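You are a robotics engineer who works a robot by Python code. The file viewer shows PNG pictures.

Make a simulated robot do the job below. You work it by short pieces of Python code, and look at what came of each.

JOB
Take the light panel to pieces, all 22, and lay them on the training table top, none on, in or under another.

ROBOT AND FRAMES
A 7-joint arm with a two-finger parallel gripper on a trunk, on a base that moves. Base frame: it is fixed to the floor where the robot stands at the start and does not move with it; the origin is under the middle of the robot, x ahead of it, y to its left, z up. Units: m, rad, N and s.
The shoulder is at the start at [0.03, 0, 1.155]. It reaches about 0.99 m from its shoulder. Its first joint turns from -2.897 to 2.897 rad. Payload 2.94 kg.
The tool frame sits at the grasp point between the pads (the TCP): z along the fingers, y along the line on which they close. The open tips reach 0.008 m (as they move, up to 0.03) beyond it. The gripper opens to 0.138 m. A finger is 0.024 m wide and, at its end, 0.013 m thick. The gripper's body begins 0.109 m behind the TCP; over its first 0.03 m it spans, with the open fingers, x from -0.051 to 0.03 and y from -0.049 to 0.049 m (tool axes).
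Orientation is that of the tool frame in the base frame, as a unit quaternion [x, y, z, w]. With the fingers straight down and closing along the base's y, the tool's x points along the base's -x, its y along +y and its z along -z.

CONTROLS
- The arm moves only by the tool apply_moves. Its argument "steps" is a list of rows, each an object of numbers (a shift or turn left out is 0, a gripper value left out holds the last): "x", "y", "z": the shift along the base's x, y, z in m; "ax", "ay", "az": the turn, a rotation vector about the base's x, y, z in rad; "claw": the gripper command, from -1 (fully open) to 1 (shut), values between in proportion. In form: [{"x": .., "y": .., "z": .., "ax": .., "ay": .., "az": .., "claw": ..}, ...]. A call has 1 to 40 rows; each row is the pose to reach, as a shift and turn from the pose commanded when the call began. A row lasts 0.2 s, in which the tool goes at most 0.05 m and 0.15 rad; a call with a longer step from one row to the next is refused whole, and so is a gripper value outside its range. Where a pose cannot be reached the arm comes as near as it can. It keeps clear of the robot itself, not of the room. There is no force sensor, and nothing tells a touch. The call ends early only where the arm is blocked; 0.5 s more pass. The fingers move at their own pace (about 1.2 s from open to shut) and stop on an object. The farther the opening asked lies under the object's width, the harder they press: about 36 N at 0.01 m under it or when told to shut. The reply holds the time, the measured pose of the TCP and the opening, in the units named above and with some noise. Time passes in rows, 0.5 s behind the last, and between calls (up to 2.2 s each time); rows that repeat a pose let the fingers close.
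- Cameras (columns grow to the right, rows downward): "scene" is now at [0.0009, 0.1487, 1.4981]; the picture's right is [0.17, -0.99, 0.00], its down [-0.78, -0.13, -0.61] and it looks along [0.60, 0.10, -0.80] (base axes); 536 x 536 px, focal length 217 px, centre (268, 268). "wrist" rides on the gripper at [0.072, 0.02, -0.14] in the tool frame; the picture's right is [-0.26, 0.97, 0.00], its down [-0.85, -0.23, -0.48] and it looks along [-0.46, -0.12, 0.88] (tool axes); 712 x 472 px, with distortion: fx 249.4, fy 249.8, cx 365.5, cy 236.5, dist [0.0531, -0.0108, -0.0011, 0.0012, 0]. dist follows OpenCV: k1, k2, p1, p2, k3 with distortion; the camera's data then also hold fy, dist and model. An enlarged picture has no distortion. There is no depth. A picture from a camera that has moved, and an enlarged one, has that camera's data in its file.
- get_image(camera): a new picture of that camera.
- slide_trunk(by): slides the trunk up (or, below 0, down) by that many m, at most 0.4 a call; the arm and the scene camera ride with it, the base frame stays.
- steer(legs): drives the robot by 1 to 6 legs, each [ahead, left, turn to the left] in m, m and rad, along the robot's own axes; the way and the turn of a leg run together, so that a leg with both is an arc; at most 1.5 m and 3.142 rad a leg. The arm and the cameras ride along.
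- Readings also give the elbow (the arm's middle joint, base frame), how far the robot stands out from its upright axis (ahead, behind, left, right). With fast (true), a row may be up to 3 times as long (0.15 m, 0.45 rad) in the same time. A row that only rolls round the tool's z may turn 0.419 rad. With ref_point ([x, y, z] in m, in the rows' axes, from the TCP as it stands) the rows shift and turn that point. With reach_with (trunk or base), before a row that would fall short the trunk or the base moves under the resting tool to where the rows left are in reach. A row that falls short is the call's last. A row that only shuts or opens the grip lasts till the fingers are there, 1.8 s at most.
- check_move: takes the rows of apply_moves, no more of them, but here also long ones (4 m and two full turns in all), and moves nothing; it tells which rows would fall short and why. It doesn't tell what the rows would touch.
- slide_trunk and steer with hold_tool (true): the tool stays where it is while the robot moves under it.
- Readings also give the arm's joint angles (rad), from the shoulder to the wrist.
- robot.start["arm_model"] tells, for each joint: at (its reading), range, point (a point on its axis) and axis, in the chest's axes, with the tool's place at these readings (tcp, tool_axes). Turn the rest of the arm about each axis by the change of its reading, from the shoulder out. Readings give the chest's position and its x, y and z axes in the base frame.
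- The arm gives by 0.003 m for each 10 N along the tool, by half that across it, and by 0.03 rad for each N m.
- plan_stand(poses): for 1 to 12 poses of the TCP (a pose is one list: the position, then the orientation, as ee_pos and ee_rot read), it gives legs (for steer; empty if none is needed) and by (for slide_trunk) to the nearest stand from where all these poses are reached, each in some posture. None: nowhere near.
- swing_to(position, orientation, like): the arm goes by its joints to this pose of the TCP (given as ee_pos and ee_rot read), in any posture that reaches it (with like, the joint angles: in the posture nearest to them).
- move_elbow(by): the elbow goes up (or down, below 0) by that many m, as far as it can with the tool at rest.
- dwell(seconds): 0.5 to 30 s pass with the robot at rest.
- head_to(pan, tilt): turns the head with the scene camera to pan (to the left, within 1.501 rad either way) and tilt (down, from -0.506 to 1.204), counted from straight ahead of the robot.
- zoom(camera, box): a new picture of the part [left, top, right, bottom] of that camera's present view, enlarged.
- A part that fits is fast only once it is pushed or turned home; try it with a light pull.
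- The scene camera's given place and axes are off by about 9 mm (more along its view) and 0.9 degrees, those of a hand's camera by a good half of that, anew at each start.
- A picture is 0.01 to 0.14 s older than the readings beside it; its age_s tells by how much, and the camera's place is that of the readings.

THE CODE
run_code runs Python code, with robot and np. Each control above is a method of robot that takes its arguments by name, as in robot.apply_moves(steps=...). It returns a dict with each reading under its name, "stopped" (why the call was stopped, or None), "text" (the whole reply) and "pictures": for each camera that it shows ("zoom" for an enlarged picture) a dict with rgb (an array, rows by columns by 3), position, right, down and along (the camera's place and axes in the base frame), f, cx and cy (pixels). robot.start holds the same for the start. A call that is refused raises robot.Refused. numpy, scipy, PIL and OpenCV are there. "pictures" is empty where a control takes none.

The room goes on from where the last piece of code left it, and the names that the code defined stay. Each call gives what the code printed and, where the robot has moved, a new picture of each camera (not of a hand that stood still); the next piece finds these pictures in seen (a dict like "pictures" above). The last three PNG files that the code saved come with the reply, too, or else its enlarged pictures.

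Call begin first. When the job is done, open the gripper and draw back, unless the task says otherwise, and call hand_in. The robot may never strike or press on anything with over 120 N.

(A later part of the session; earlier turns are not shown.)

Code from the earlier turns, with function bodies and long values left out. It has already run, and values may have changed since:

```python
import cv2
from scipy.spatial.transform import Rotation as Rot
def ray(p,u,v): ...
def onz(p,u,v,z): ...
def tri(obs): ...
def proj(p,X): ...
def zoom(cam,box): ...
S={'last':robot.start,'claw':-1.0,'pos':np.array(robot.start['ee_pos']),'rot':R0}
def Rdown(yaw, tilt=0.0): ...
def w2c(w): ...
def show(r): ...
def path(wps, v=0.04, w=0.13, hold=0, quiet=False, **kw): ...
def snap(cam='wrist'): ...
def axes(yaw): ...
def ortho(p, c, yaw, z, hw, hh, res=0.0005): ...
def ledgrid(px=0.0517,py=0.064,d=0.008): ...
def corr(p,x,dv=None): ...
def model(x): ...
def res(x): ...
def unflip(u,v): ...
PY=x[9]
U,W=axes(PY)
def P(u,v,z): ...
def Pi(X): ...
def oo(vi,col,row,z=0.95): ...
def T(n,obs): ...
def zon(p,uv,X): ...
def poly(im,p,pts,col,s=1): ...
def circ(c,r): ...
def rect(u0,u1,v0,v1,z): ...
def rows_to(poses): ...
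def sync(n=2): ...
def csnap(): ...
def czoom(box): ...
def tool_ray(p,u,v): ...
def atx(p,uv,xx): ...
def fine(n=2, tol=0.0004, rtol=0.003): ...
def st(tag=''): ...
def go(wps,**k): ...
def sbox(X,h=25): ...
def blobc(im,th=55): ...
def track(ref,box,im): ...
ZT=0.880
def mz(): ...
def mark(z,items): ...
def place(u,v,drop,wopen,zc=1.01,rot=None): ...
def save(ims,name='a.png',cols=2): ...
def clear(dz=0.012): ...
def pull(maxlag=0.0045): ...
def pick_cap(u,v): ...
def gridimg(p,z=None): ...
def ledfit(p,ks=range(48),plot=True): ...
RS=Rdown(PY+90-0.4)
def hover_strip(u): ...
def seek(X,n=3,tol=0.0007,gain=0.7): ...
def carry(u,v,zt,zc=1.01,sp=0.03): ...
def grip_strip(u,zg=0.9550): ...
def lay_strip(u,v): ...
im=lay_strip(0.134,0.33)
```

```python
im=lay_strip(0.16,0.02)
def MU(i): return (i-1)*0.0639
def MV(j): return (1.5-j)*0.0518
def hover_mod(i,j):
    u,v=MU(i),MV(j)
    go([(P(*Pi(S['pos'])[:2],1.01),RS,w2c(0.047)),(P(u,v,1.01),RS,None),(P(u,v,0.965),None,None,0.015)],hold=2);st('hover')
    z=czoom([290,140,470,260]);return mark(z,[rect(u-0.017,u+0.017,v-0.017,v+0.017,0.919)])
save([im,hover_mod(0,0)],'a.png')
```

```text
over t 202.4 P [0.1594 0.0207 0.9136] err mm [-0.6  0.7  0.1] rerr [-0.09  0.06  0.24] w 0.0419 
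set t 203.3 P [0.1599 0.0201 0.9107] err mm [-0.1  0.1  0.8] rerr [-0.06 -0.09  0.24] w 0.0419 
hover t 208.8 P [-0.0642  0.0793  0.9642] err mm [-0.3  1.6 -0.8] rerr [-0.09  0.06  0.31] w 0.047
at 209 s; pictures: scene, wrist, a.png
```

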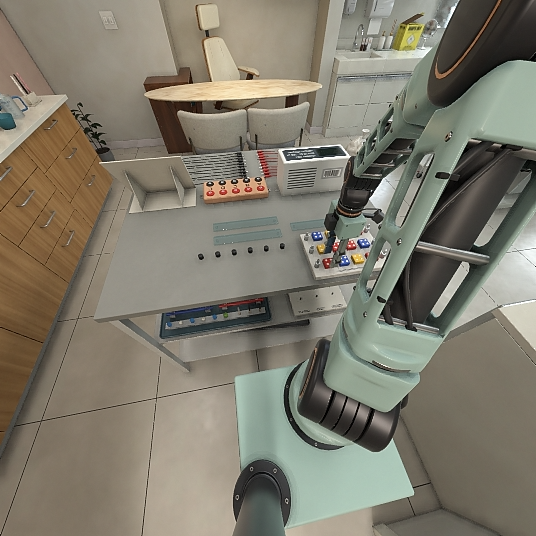

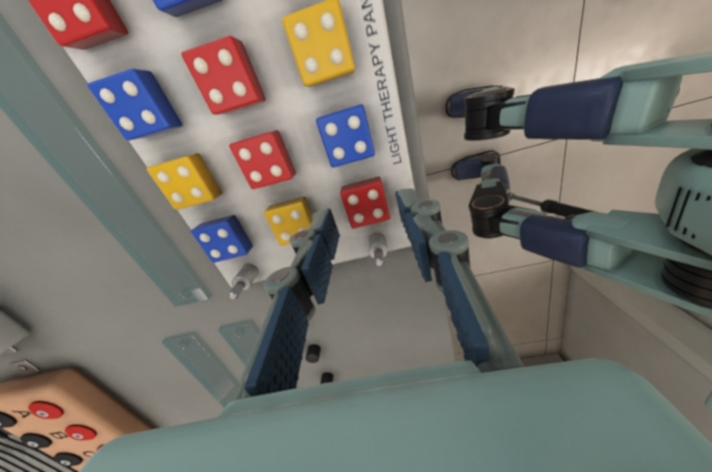

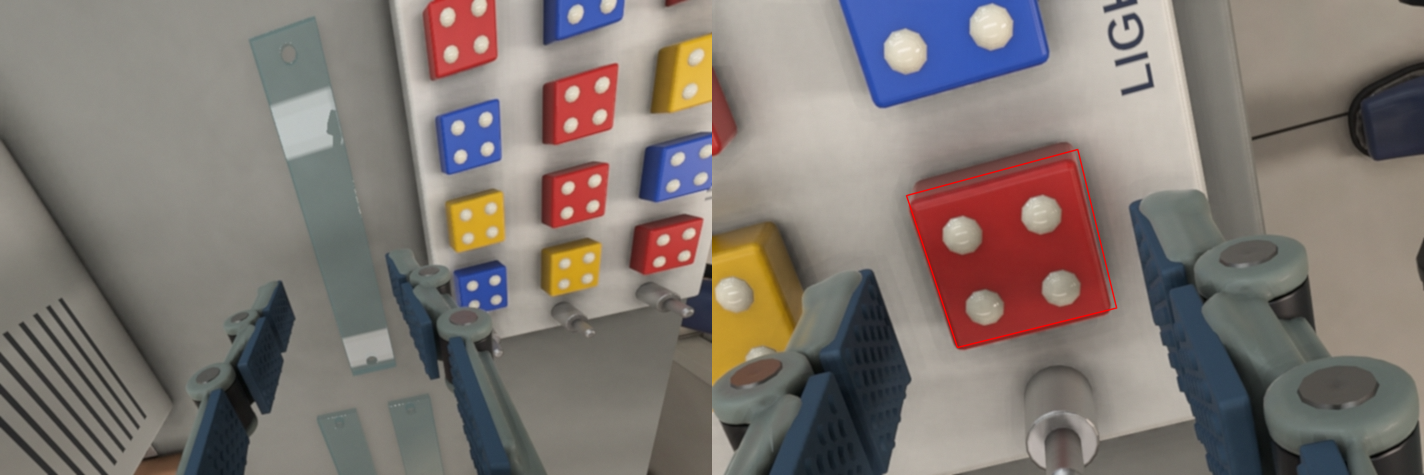

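```python
def grip_mod(i,j,zg=0.9368):
    u,v=MU(i)+0.0009,MV(j)+0.0006
    e=Pi(S['last']['ee_pos'])-Pi(S['pos'])
    go([(P(u-0.6*e[0],v-0.6*e[1],zg+0.0003),None,None,0.007)],hold=2);st('down')
    seek(P(u,v,zg),n=2,tol=0.001)
    go([(None,None,w2c(0.038))]);go([(None,None,w2c(0.027))],hold=2);st('grip')
    S['gz']=mz();assert 0.030<S['last']['gripper_width']<0.036
    pull()
grip_mod(0,0)
s0=zoom('scene',[295,220,365,290])['rgb'];i0=czoom([290,140,470,260])['rgb']
save([s0],'b.png',1);save([i0],'a.png',1)
```

```text
down t 210.0 P [-0.0641  0.0797  0.9368] err mm [-1.3  2.3 -0.3] rerr [-0.09  0.06  0.31] w 0.047 
grip t 212.1 P [-0.0638  0.078   0.9368] err mm [-1.7  1.6 -0.3] rerr [-0.12  0.22  0.31] w 0.0341 
pull t 213.4 P [-0.0633  0.0785  0.9397] err mm [-1.2  2.1 -2.4] rerr [-0.12  0.22  0.31] w 0.0341
at 213 s; pictures: scene, wrist, b.png, a.png
```

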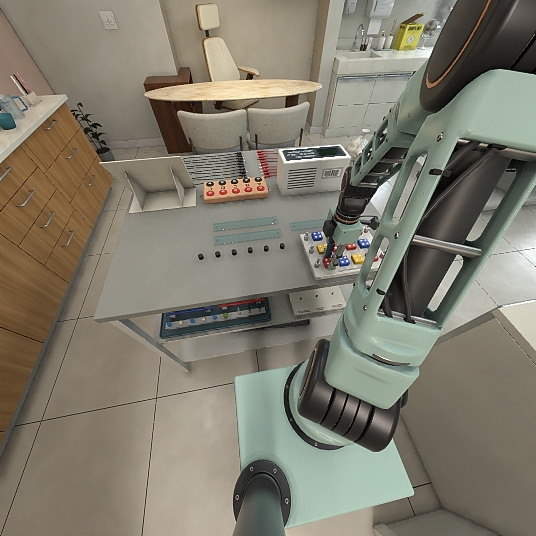

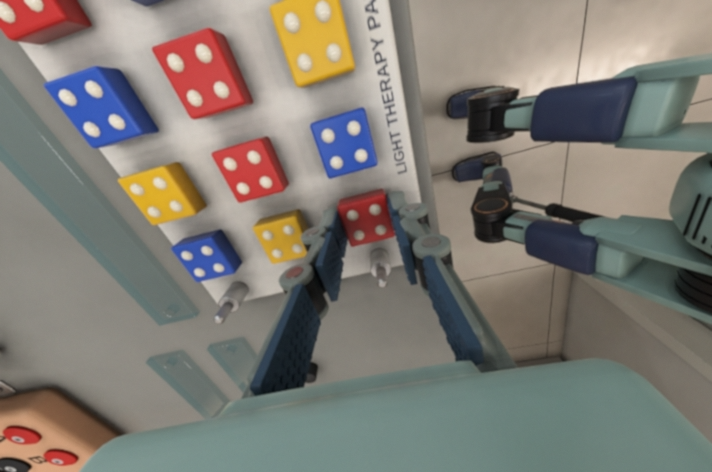

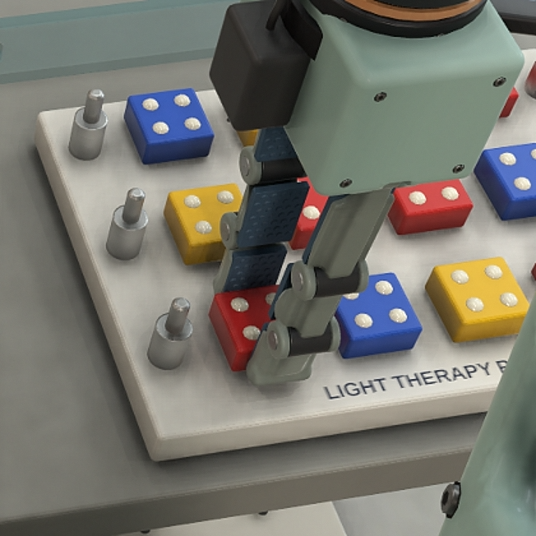

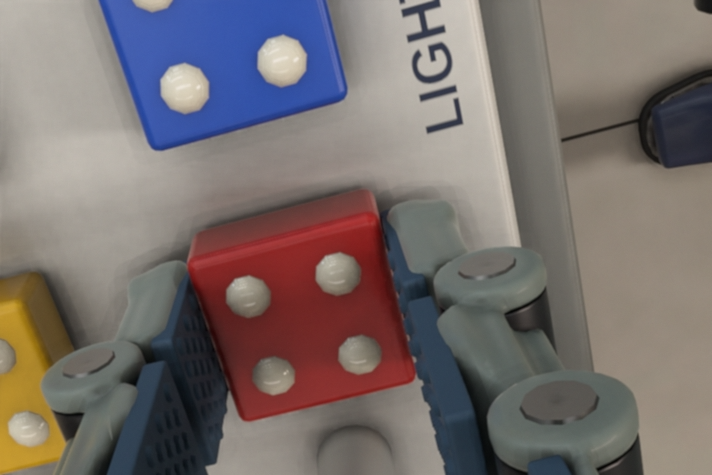

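```python
go([(S['pos']+[0,0,0.003],None,None,0.001)],hold=2);st('pull')
s1=zoom('scene',[295,220,365,290])['rgb'];print(track(s0,(100,380,240,480),s1),track(s0,(20,80,210,180),s1))
save([s0,s1],'b.png')
```

```text
pull t 214.5 P [-0.0638  0.079   0.9444] err mm [-1.7  2.6 -0.7] rerr [-0.12  0.22  0.31] w 0.0341 
[ 0.03 -0.28] [-0.05  0.04]
at 215 s; pictures: scene, wrist, b.png
```

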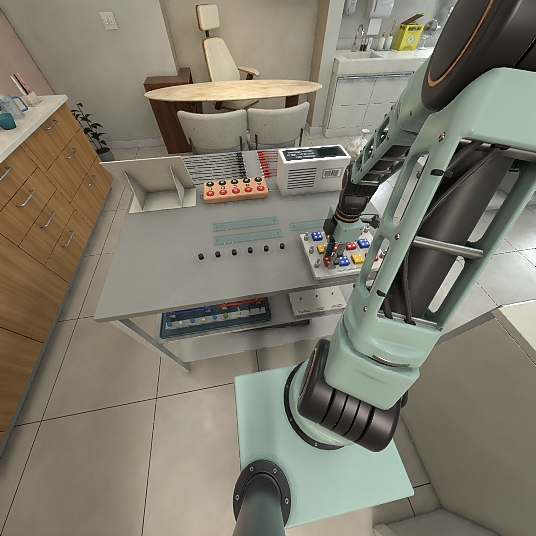

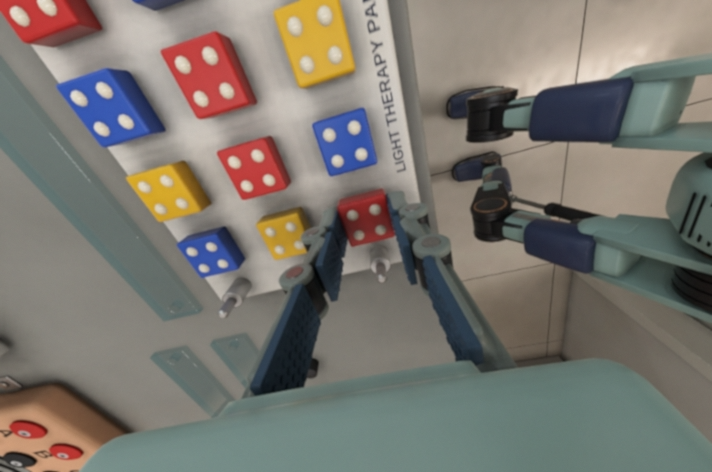

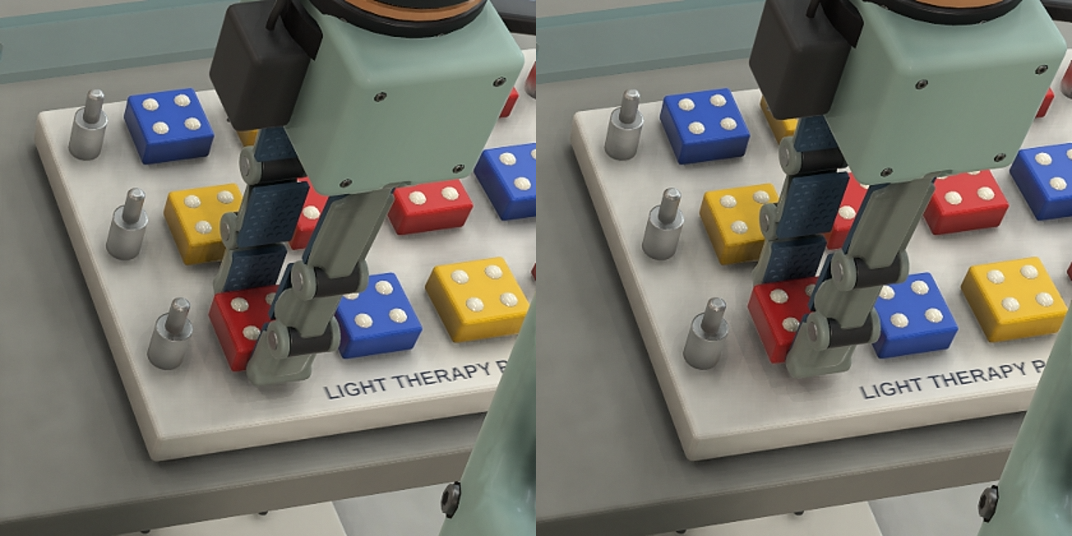

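```python
go([(S['pos']+[0,0,0.012],None,None,0.003),(P(MU(0),MV(0),1.01),None,None,0.012)],hold=1);st('up')
s1=zoom('scene',[305,215,365,275])['rgb']
save([s1],'b.png',1);save([czoom([290,110,470,230])['rgb']],'a.png',1)
```

```text
up t 217.0 P [-0.0641  0.0788  1.0099] err mm [-0.2  1.1 -0.1] rerr [ 0.09 -0.06  0.4 ] w 0.0341
at 217 s; pictures: scene, wrist, b.png, a.png
```

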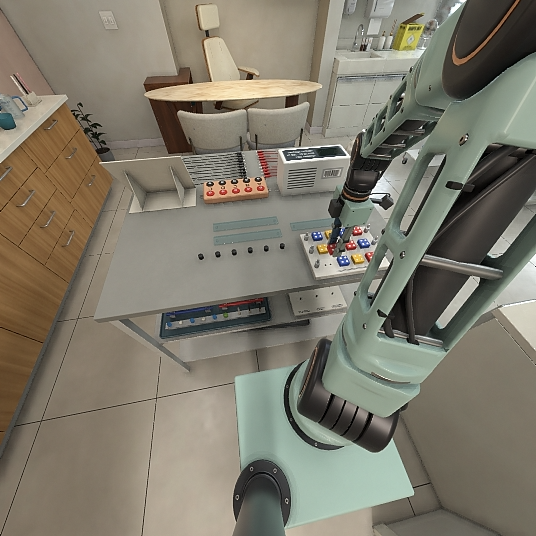

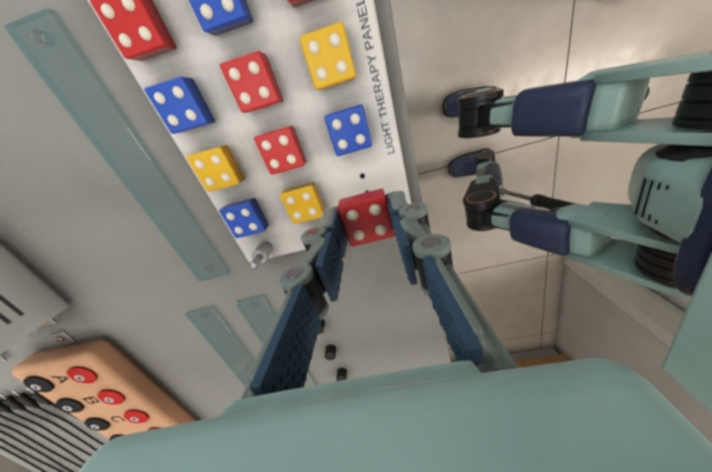

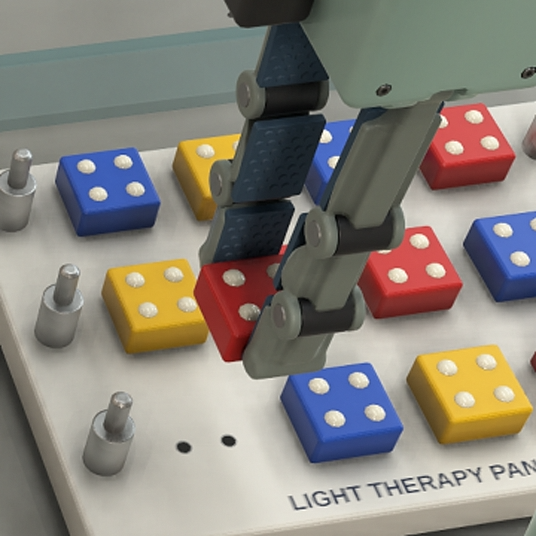

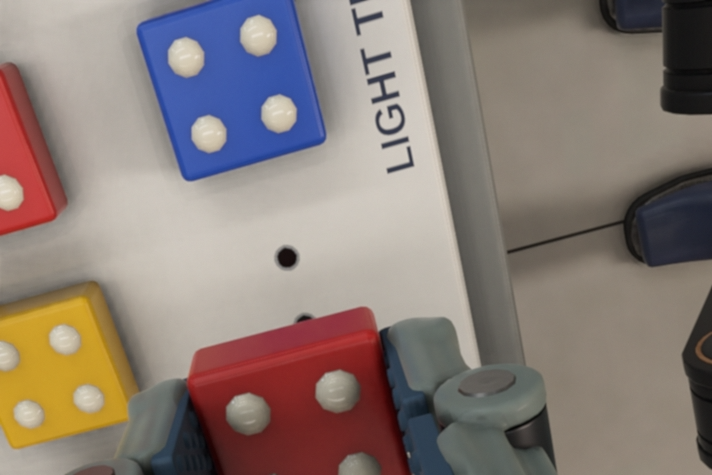

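```python
Rv=Rdown(PY+30,0);Rv=Rot.from_rotvec(np.radians(35)*W)*Rv
print(Rv.apply([0,0,1])@U,robot.check_move(steps=rows_to([(P(-0.04,0.5,1.06),Rdown(PY+30)),(P(-0.06,0.52,1.06),Rv)]))['text'])
go([(P(-0.04,0.5,1.06),Rdown(PY+30),None,0.03),(P(-0.06,0.52,1.06),Rv,None)],hold=2);st()
s=robot.get_image(camera='scene')['pictures']['scene'];u,v=proj(s,S['pos']+Rv.apply([0,0,0.03]))[0]
zsc=zoom('scene',[u-25,v-25,u+25,v+25]);save([zsc['rgb']],'b.png',1)
```

```text
-0.5735764363510463 every row is in reach
 t 221.7 P [-0.0611  0.5215  1.0595] err mm [-1.1  1.5 -0.5] rerr [0.08 0.17 0.09] w 0.0341
at 222 s; pictures: scene, wrist, b.png
```

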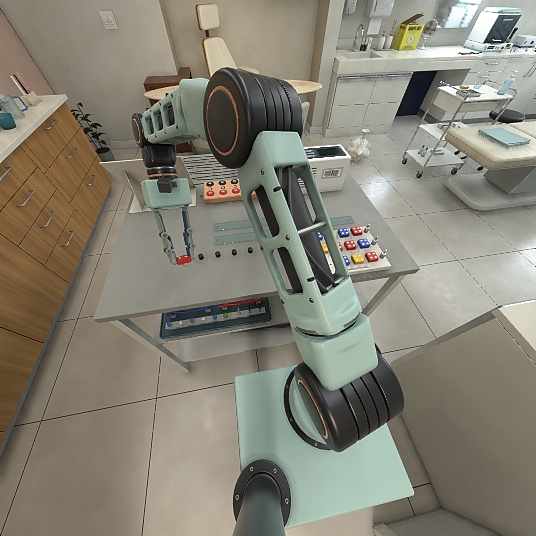

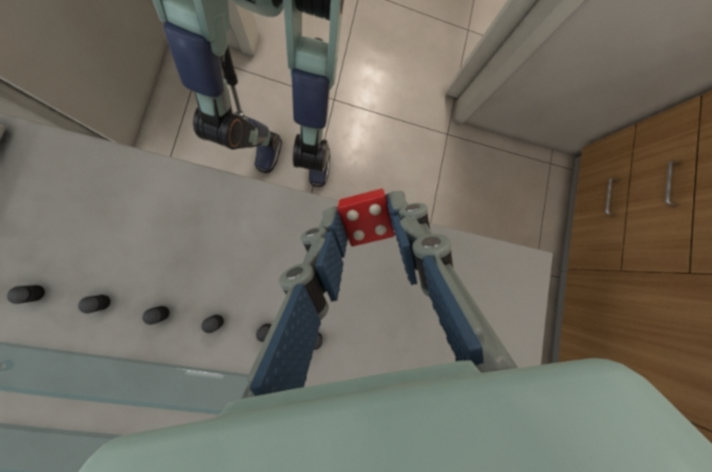

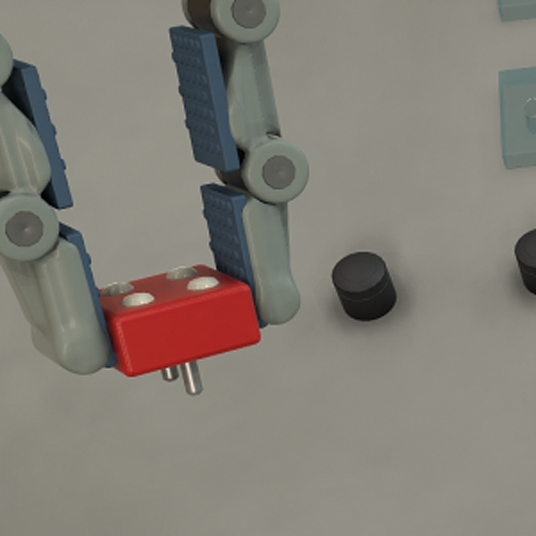

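```python
TL=15
RT=Rot.from_rotvec(np.radians(TL)*U)*Rdown(PY-0.3)
def tcp_for(u,v,h,L): return P(u,v,ZT+h)-RT.apply([0,0,L])
L=S['gz']-0.903+0.010
go([(P(0.0,0.59,1.02),RT,None,0.03),(tcp_for(0,0.605,0.025,L),None,None,0.02),(tcp_for(0,0.605,0.006,L),None,None,0.006)],hold=2);st('over')
for h in (0.003,0.0015,0.0,-0.0015,-0.003):
    go([(tcp_for(0,0.605,h,L),None,None,0.002)],hold=2);st(h)
    if mz()-S['pos'][2]>0.0017: break
bx=sbox(P(0,0.605,0.915),22);save([zoom('scene',bx)['rgb']],'b.png',1)
```

```text
over t 225.2 P [-0.001   0.5939  0.9277] err mm [-1.   0.3 -0.6] rerr [ 0.11 -0.01  0.43] w 0.0341 
0.003 t 226.1 P [-0.003   0.5945  0.924 ] err mm [-3.   0.9 -1.3] rerr [ 0.11 -0.01  0.43] w 0.0341 
0.0015 t 226.8 P [-0.0013  0.5936  0.9233] err mm [-1.3 -0.  -0.5] rerr [ 0.11 -0.01  0.43] w 0.0341 
0.0 t 227.5 P [-0.0007  0.5945  0.9231] err mm [-0.7  0.8  0.8] rerr [ 0.11 -0.01  0.43] w 0.0341 
-0.0015 t 228.2 P [0.0008 0.5938 0.9229] err mm [0.8 0.1 2.1] rerr [ 0.11 -0.01  0.43] w 0.0341
at 228 s; pictures: scene, wrist, b.png
```

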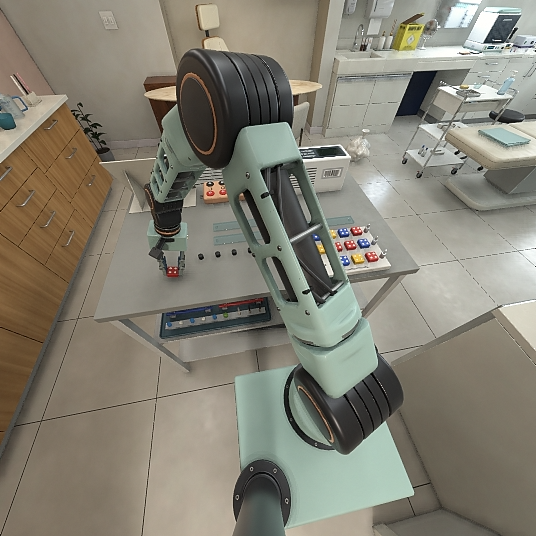

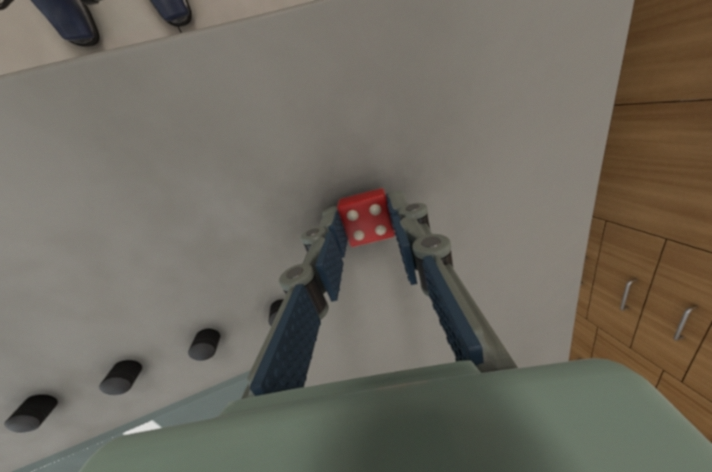

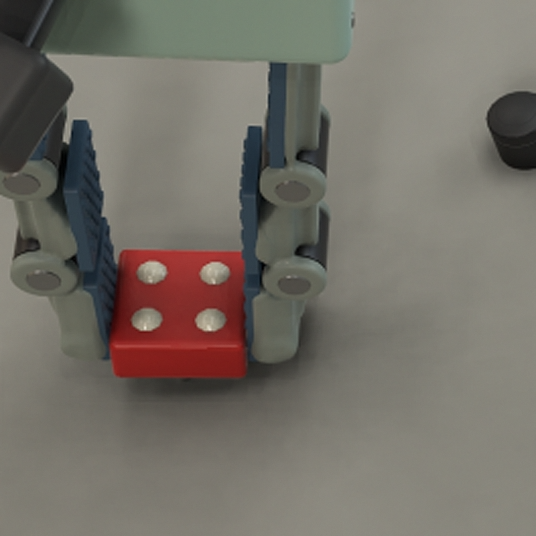

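```python
go([(tcp_for(0,0.605,0.0003,L),None,None,0.002)],hold=1);st()
B=[]
for w in (0.038,0.044,0.050,0.055):
    go([(None,None,w2c(w))]);B.append(zoom('scene',bx)['rgb'])
st()
go([(S['pos']+[0,0,0.012],None,None,0.003)]);B.append(zoom('scene',bx)['rgb'])
go([(S['pos']+[0,0,0.02],None,None,0.006),(P(0,0.585,1.01),None,None)],hold=1);B.append(zoom('scene',bx)['rgb'])
save(B,'b.png',3)
```

```text
t 228.8 P [-0.0005  0.5948  0.9228] err mm [-0.5  1.2  0.2] rerr [ 0.11 -0.01  0.43] w 0.0341 
 t 231.2 P [-0.0005  0.5949  0.9228] err mm [-0.5  1.3  0.2] rerr [ 0.11 -0.01  0.43] w 0.0553
at 234 s; pictures: scene, wrist, b.png
```

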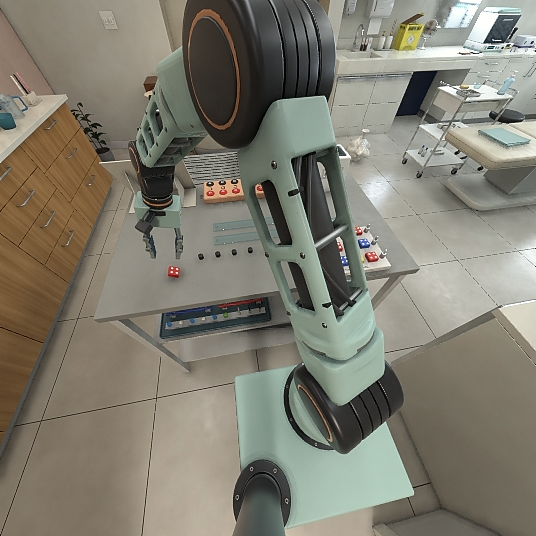

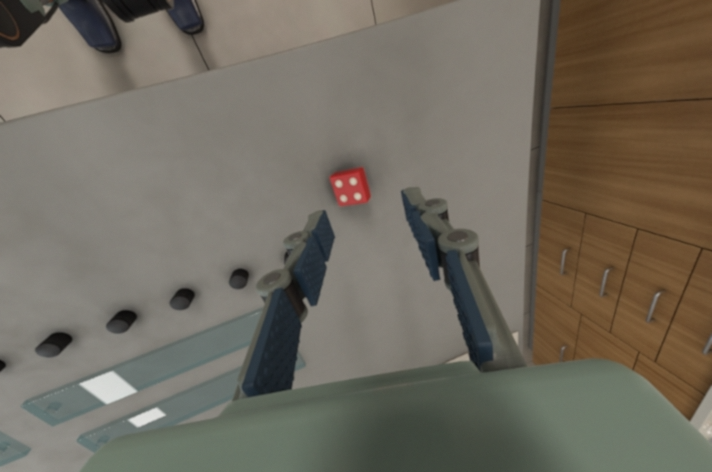

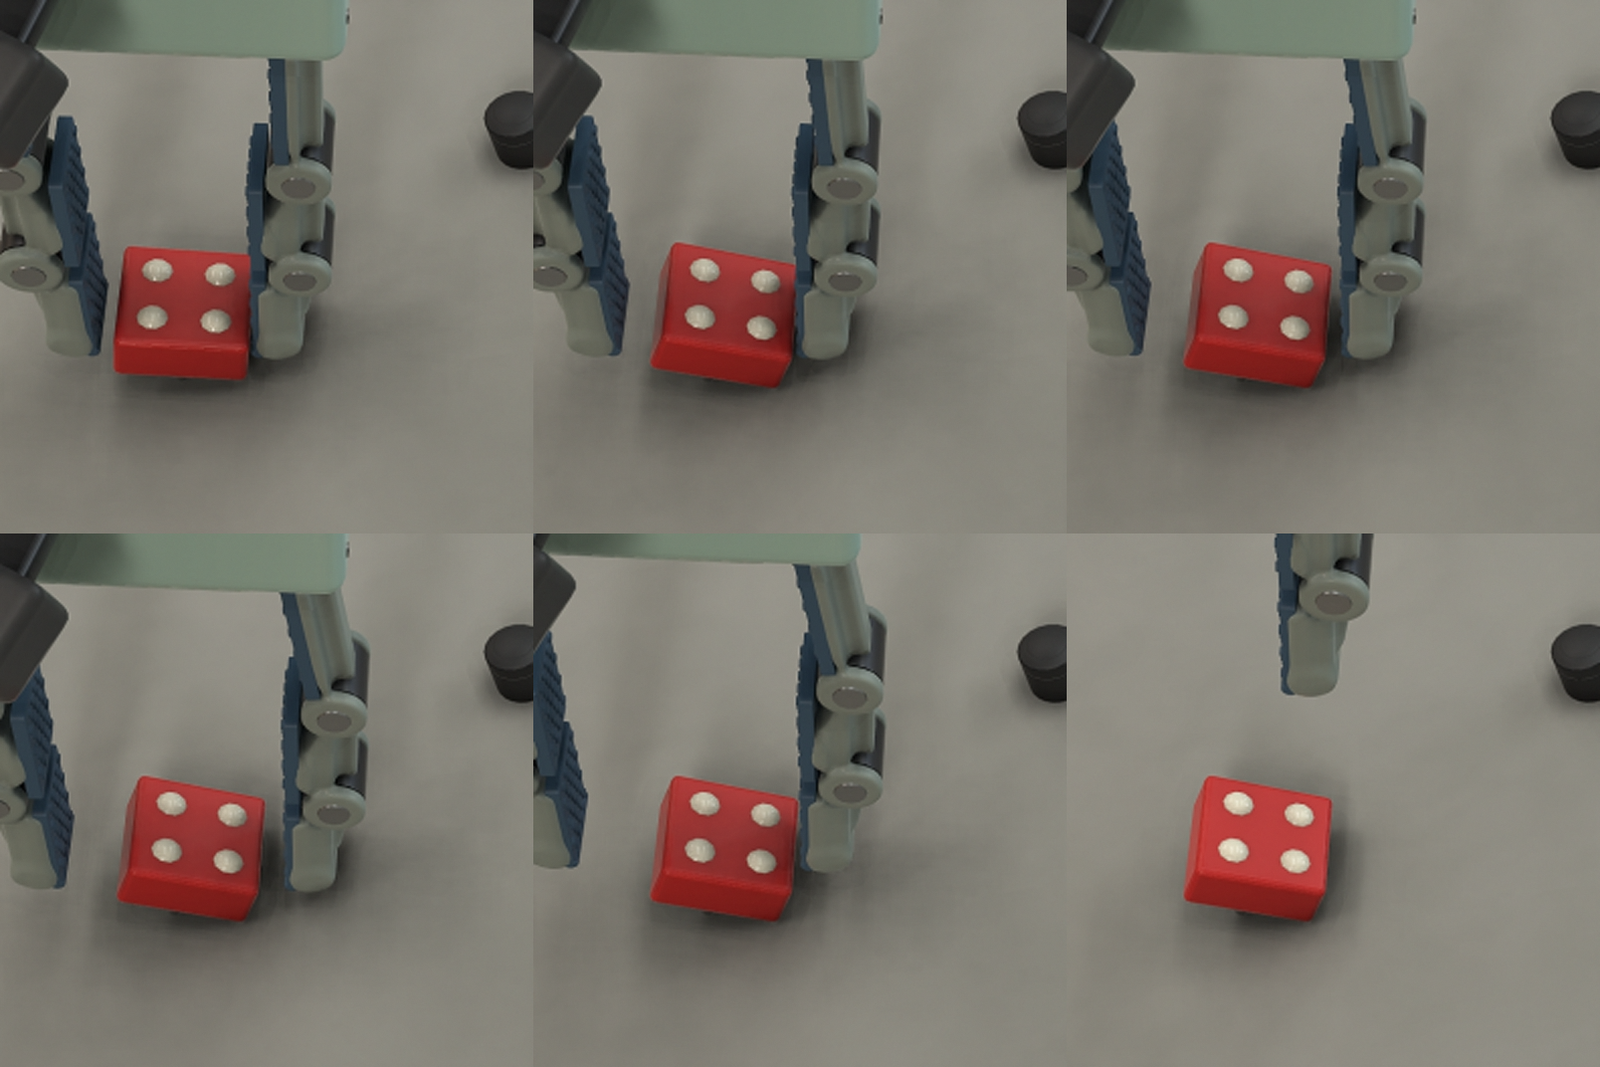

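```python
SB=[295,215,395,290]
def take(i,j):
    go([(P(*Pi(S['pos'])[:2],1.01),None,w2c(0.047))]) if abs(S['pos'][2]-1.01)>0.002 else None
    u,v=MU(i),MV(j)
    go([(P(u,v,1.01),RS,w2c(0.047)),(P(u,v,0.965),None,None,0.015)],hold=2);st('hover')
    z=czoom([290,140,470,260]);i0=mark(z,[rect(u-0.017,u+0.017,v-0.0165,v+0.0175,0.918)])
    grip_mod(i,j)
    go([(P(*Pi(S['pos'])[:2],max(S['pos'][2]+0.001,S['gz']+0.009)),None,None,0.002)],hold=1);st('pull2')
    p=csnap()
    items=[rect(-0.106,0.09,-0.135,0.135,0.903)]
    im=p['rgb'].copy()
    for a in(-1,0,1):
        for b in(-1,1): poly(im,p,circ(P(a*0.064,b*0.1185,0.925),0.008),(255,0,0))
    im=cv2.copyMakeBorder(im,0,3,0,0,cv2.BORDER_CONSTANT)
    save([i0,im],'a.png')
def lay(u,v):
    L=S['gz']-0.903+0.010;w0=S['last']['gripper_width']
    go([(S['pos']+[0,0,0.008],None,None,0.003),(P(*Pi(S['pos'])[:2],1.01),None,None,0.015)])
    go([(P(u,v-0.012,1.01),RT,None,0.035),(tcp_for(u,v,0.025,L),None,None,0.02),(tcp_for(u,v,0.006,L),None,None,0.006)],hold=2);st('over')
    assert abs(S['last']['gripper_width']-w0)<0.002
    zt=tcp_for(u,v,0.0006,L)[2];ez=mz()-S['pos'][2]
    go([(tcp_for(u,v,-0.0002-0.6*ez,L),None,None,0.002)],hold=2);st('set %.4f'%zt)
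    if mz()>zt+0.0008: go([(S['pos']-[0,0,0.001],None,None,0.002)],hold=2);st('set2')
    for w in (0.038,0.044,0.053): go([(None,None,w2c(w))])
    go([(S['pos']+[0,0,0.012],None,None,0.004),(S['pos']+[0,0,0.03],None,None,0.008),(P(u,v-0.02,1.01),None,None)],hold=1)
    save([czoom([250,100,490,260])['rgb']],'b.png',1)
SLOT=[(u,v) for v in (0.605,0.53,0.455,0.38,0.305,0.23) for u in (0.0,-0.06)]
take(0,1)
```

```text
hover t 238.1 P [-0.0631  0.0257  0.9652] err mm [ 0.8 -0.2  0.2] rerr [-0.09  0.06  0.4 ] w 0.0471 
down t 239.4 P [-0.0643  0.027   0.937 ] err mm [-0.8  0.4 -0.1] rerr [-0.09  0.06  0.4 ] w 0.0471 
grip t 241.7 P [-0.0637  0.0267  0.9371] err mm [-1.1  0.4  0.1] rerr [-0.09  0.06  0.4 ] w 0.034 
pull t 243.0 P [-0.0632  0.0271  0.9396] err mm [-0.6  0.9 -2.4] rerr [-0.03  0.16  0.4 ] w 0.034 
pull+ t 243.9 P [-0.063   0.0279  0.9422] err mm [-0.4  1.7 -1.3] rerr [-0.03  0.16  0.4 ] w 0.034 
pull2 t 244.6 P [-0.0635  0.0271  0.9474] err mm [-0.9  0.8  1.3] rerr [-0.09  0.06  0.4 ] w 0.034
at 245 s; pictures: scene, wrist, a.png
```

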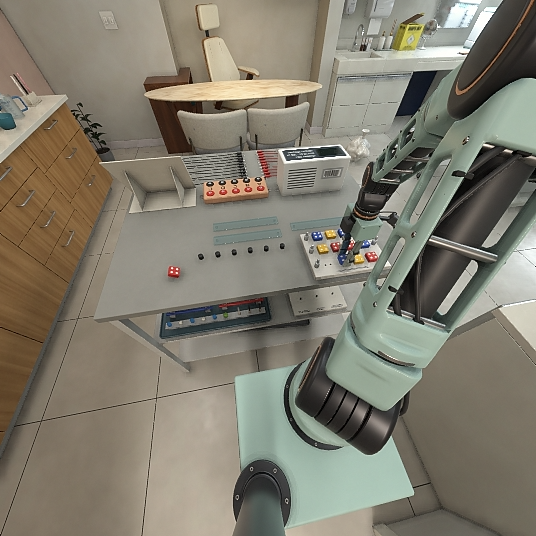

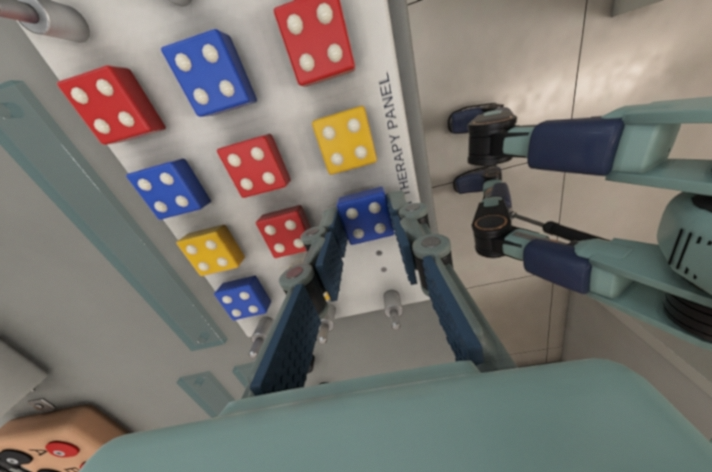

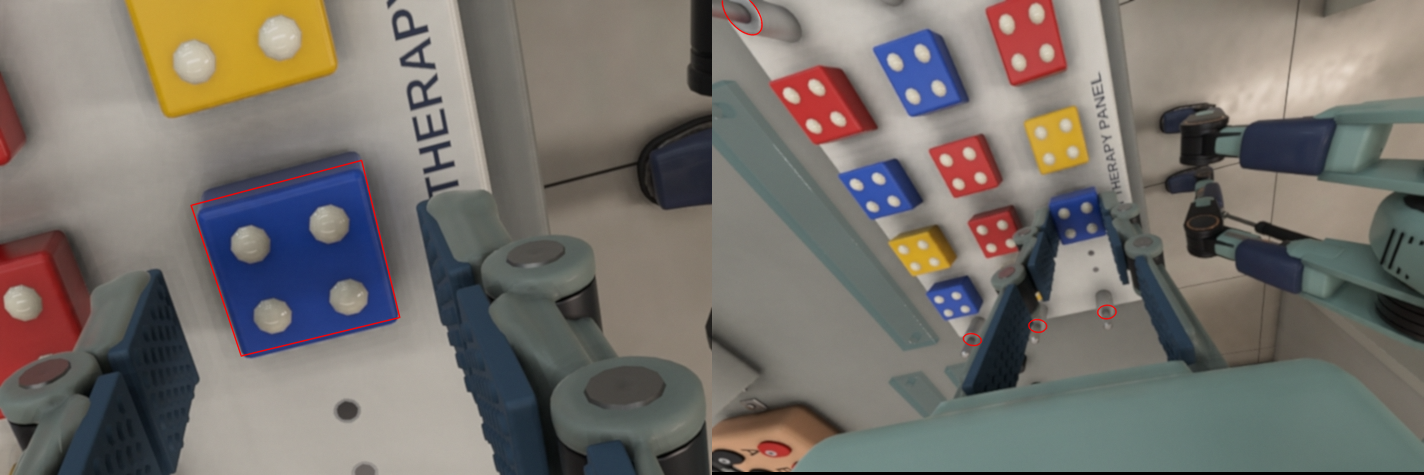

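```python
lay(*SLOT[1]);take(0,3)
```

```text
over t 251.9 P [-0.0629  0.5935  0.9274] err mm [-2.9 -0.1 -1.2] rerr [-0.14  0.09  0.23] w 0.034 
set 0.9232 t 253.0 P [-0.0615  0.5943  0.9222] err mm [-1.5  0.7 -0.9] rerr [-0.12 -0.03  0.21] w 0.034 
hover t 261.4 P [-0.0637 -0.0758  0.9655] err mm [0.2 1.9 0.5] rerr [-0.22 -0.12  0.31] w 0.0468 
down t 262.7 P [-0.0634 -0.0765  0.9379] err mm [-0.3  1.8  0.8] rerr [-0.22 -0.12  0.31] w 0.0468 
grip t 265.5 P [-0.0619 -0.0767  0.9362] err mm [ 0.4  2.1 -1.4] rerr [-0.06 -0.09  0.31] w 0.034 
pull t 266.8 P [-0.0634 -0.0782  0.9382] err mm [-1.   0.7 -4.4] rerr [-0.09  0.06  0.31] w 0.034 
pull+ t 267.7 P [-0.0631 -0.0772  0.9434] err mm [-0.8  1.6 -0.7] rerr [-0.06 -0.09  0.31] w 0.034 
pull2 t 268.5 P [-0.0619 -0.0777  0.9448] err mm [ 0.5  1.1 -0.4] rerr [-0.22 -0.12  0.31] w 0.034
at 268 s; pictures: scene, wrist, b.png, a.png
```

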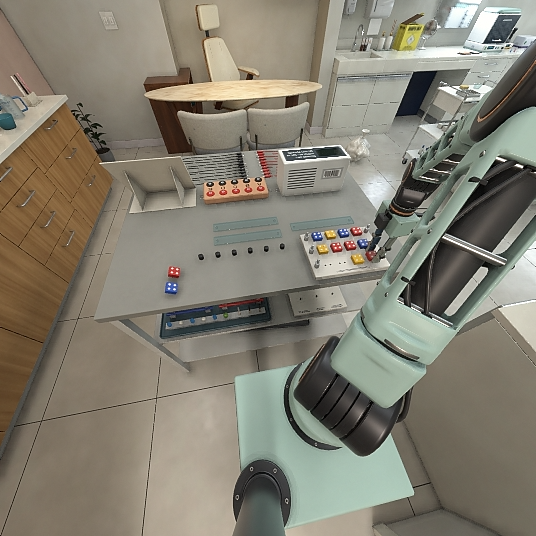

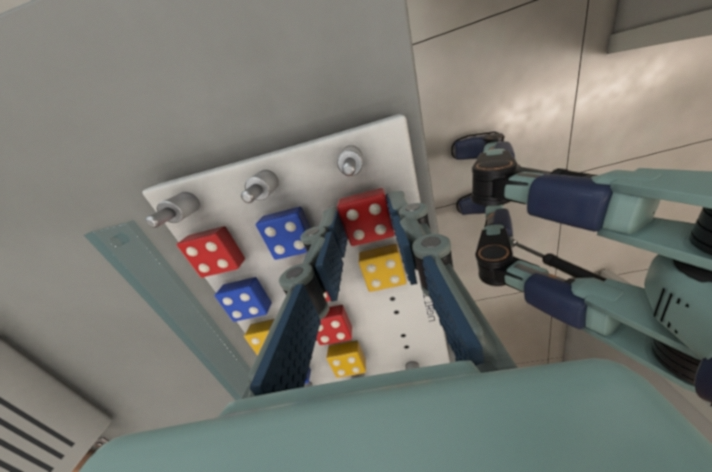

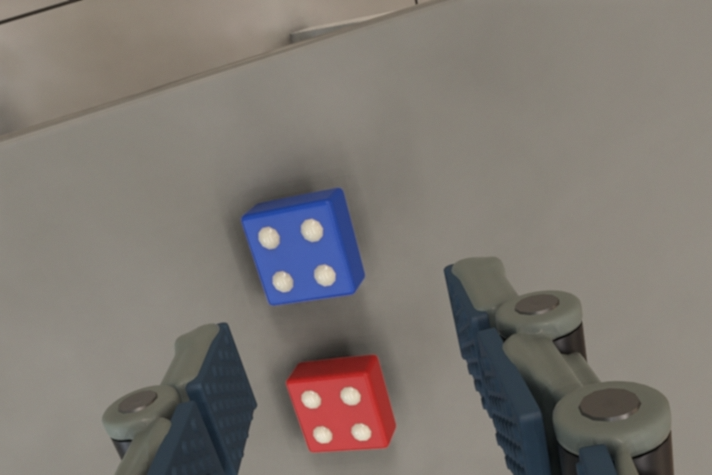

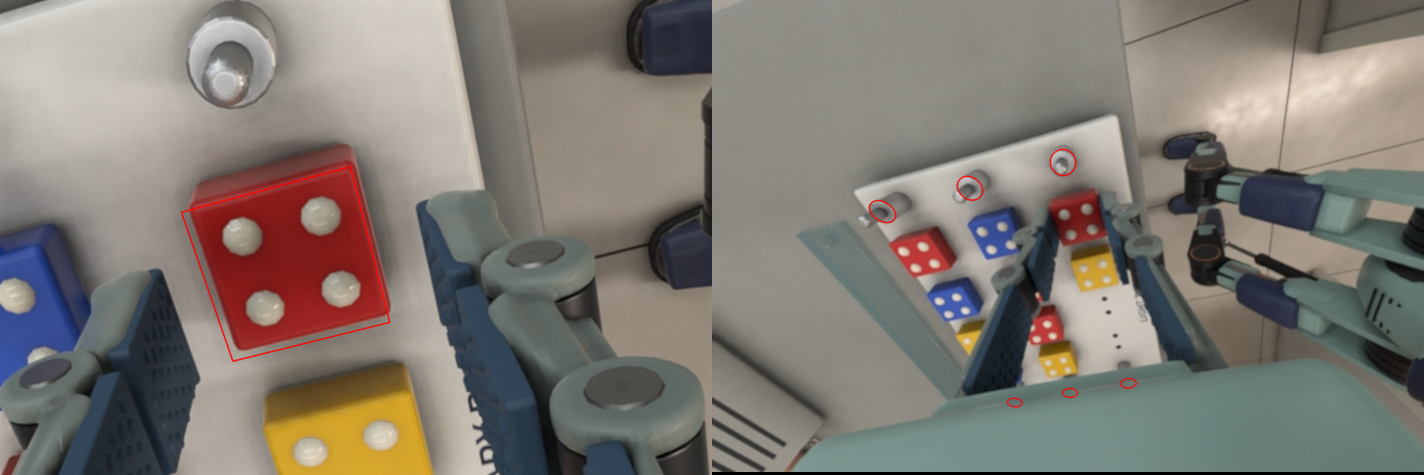

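```python
lay(*SLOT[2]);take(2,3)
```

```text
over t 276.0 P [-0.0011  0.5213  0.9274] err mm [-1.1  2.5 -0.3] rerr [-0.01 -0.01  0.21] w 0.034 
set 0.9223 t 277.3 P [-0.0012  0.5196  0.9212] err mm [-1.2  0.8 -0.5] rerr [-0.01 -0.01  0.21] w 0.034 
hover t 285.3 P [ 0.064  -0.0765  0.9652] err mm [0.1 1.2 0.2] rerr [-0.38 -0.15  0.56] w 0.0467 
down t 286.6 P [ 0.0634 -0.0769  0.9356] err mm [-1.3  1.  -1.5] rerr [-0.38 -0.15  0.56] w 0.0467 
grip t 289.2 P [ 0.064  -0.0757  0.9379] err mm [-2.1  1.6  0. ] rerr [-0.22 -0.12  0.4 ] w 0.0339 
pull t 290.5 P [ 0.0645 -0.0766  0.9406] err mm [-1.6  0.6 -2.3] rerr [-0.19  0.13  0.4 ] w 0.0339 
pull2 t 291.6 P [ 0.0643 -0.0763  0.9476] err mm [-1.8  1.   0.7] rerr [-0.19 -0.28  0.56] w 0.0339
at 292 s; pictures: scene, wrist, b.png, a.png
```

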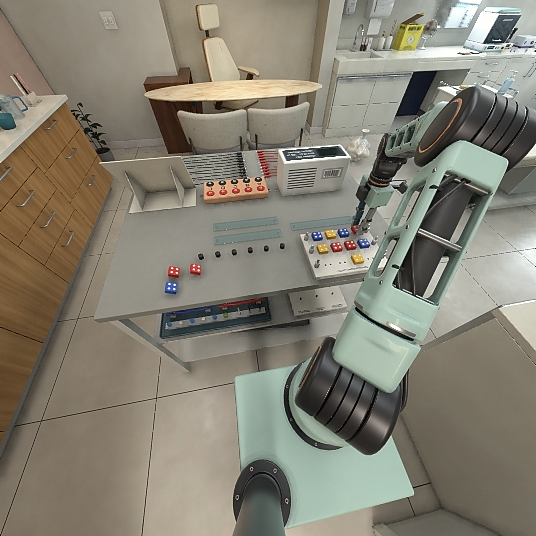

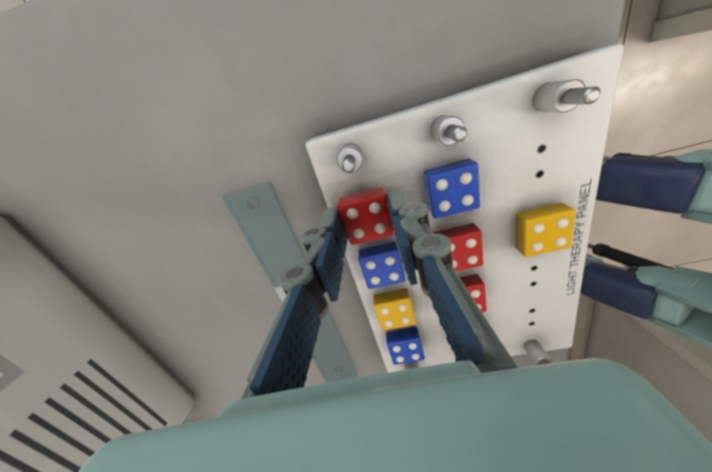

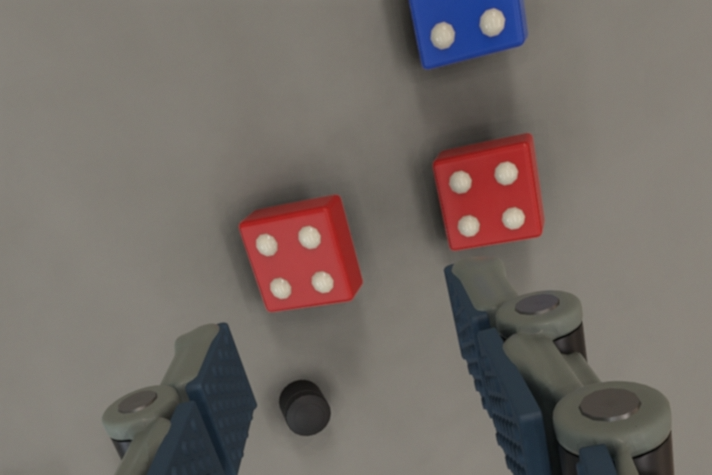

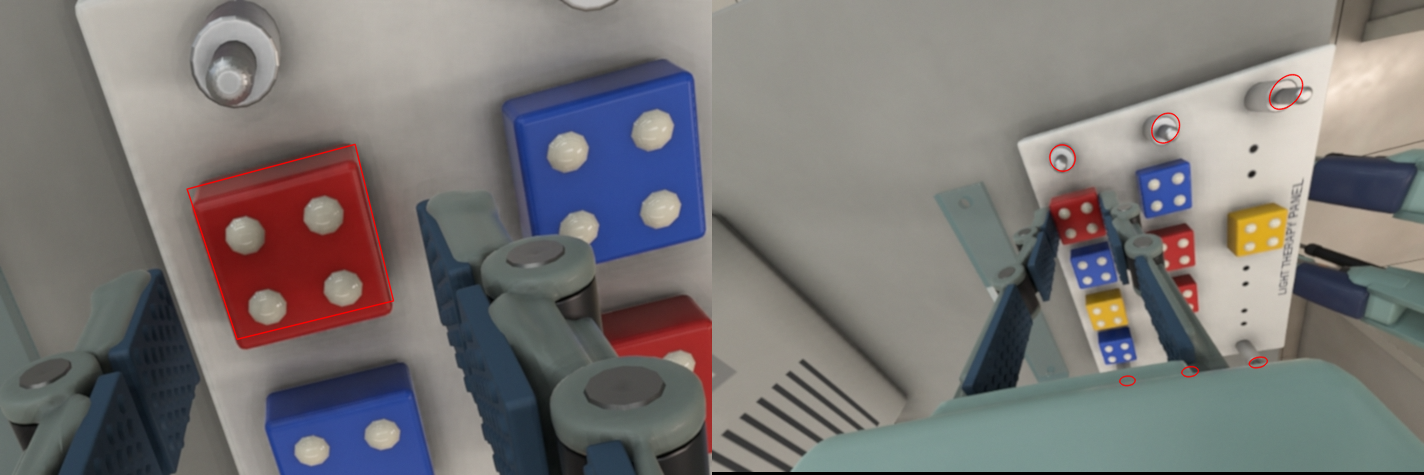

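```python
lay(*SLOT[3]);take(2,0)
```

```text
over t 299.1 P [-0.0608  0.5193  0.9292] err mm [-0.8  1.  -0.2] rerr [-0.16  0.17  0.46] w 0.0339 
set 0.9240 t 300.4 P [-0.0608  0.5183  0.9228] err mm [-0.8 -0.  -0.5] rerr [-0.16  0.17  0.46] w 0.0339 
hover t 307.9 P [0.0634 0.0781 0.9649] err mm [-0.5  0.4 -0.1] rerr [-0.09  0.06  0.4 ] w 0.0471 
down t 309.2 P [0.0619 0.0784 0.936 ] err mm [-3.2  0.4 -1.1] rerr [-0.03  0.16  0.4 ] w 0.0471 
grip t 311.9 P [0.0653 0.0793 0.9359] err mm [-0.8  2.2 -1.5] rerr [-0.12  0.22  0.4 ] w 0.0341 
pull t 313.2 P [0.0654 0.0776 0.9382] err mm [-0.6  0.5 -4.2] rerr [-0.03  0.16  0.4 ] w 0.0341 
pull+ t 314.2 P [0.0644 0.0777 0.9431] err mm [-1.7  0.6 -0.8] rerr [-0.06 -0.09  0.4 ] w 0.0341 
pull2 t 314.7 P [0.0644 0.0777 0.9431] err mm [-1.7  0.6 -1.8] rerr [-0.06 -0.09  0.4 ] w 0.0341
at 315 s; pictures: scene, wrist, b.png, a.png
```

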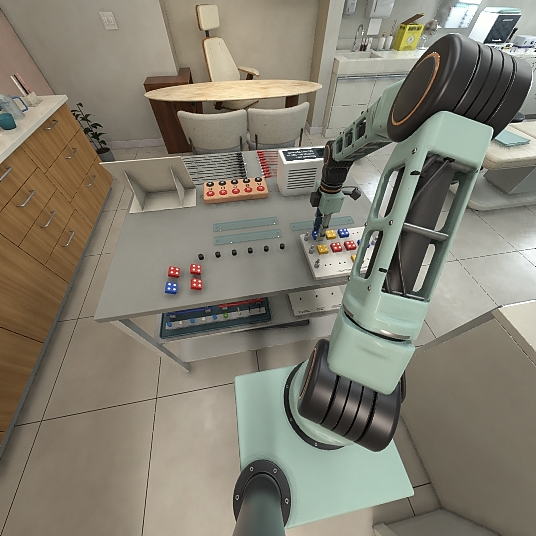

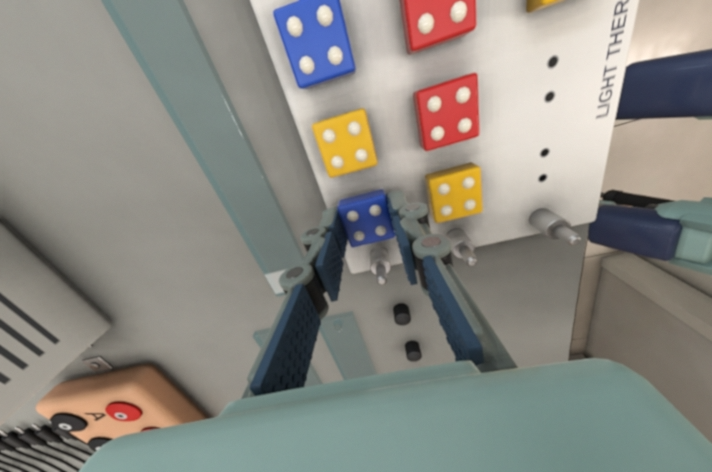

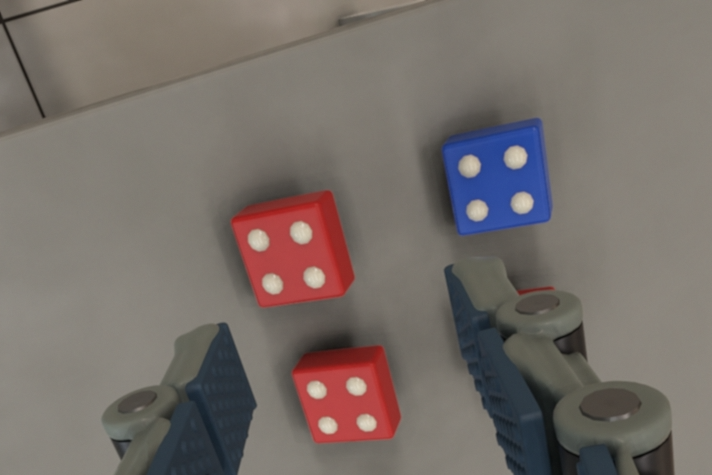

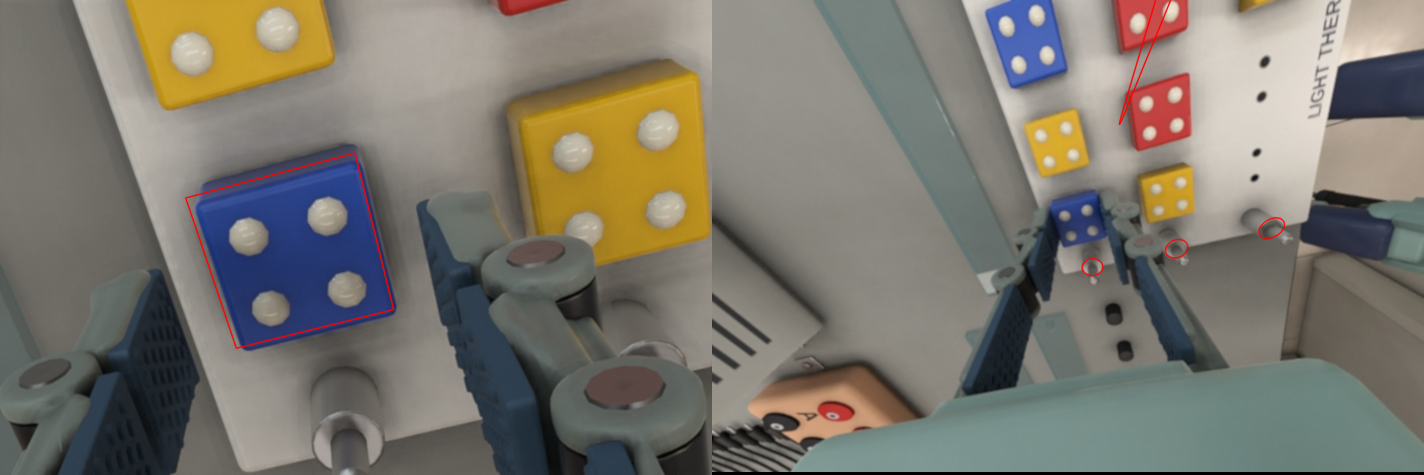

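```python
lay(*SLOT[4]);take(1,0)
```

```text
over t 321.2 P [-0.0009  0.4452  0.9276] err mm [-0.9  1.3  0.2] rerr [0.2  0.12 0.44] w 0.0341 
set 0.9220 t 322.5 P [-0.002   0.4454  0.9208] err mm [-2.   1.5 -0.3] rerr [0.2  0.12 0.44] w 0.0341 
hover t 330.5 P [-0.0002  0.0787  0.9652] err mm [-0.2  1.   0.2] rerr [ 0.12 -0.22  0.31] w 0.0469 
down t 332.0 P [-0.0013  0.0776  0.9375] err mm [-2.4 -0.1  0.4] rerr [ 0.12 -0.22  0.31] w 0.0469 
grip t 334.2 P [0.0007 0.0803 0.9368] err mm [-1.9  2.1  0.2] rerr [ 0.19 -0.13  0.31] w 0.034 
pull t 335.5 P [0.0002 0.0796 0.9383] err mm [-2.4  1.4 -3.3] rerr [ 0.19 -0.13  0.31] w 0.034 
pull+ t 336.4 P [0.001  0.079  0.9391] err mm [-1.5  0.8 -4. ] rerr [ 0.19 -0.13  0.31] w 0.034 
pull+ t 337.3 P [0.0008 0.0786 0.9429] err mm [-1.8  0.4 -1.7] rerr [-0.03  0.16  0.4 ] w 0.034 
pull2 t 337.9 P [0.0007 0.0782 0.9455] err mm [-1.9  0.  -0.3] rerr [-0.09  0.06  0.4 ] w 0.034
at 338 s; pictures: scene, wrist, b.png, a.png
```

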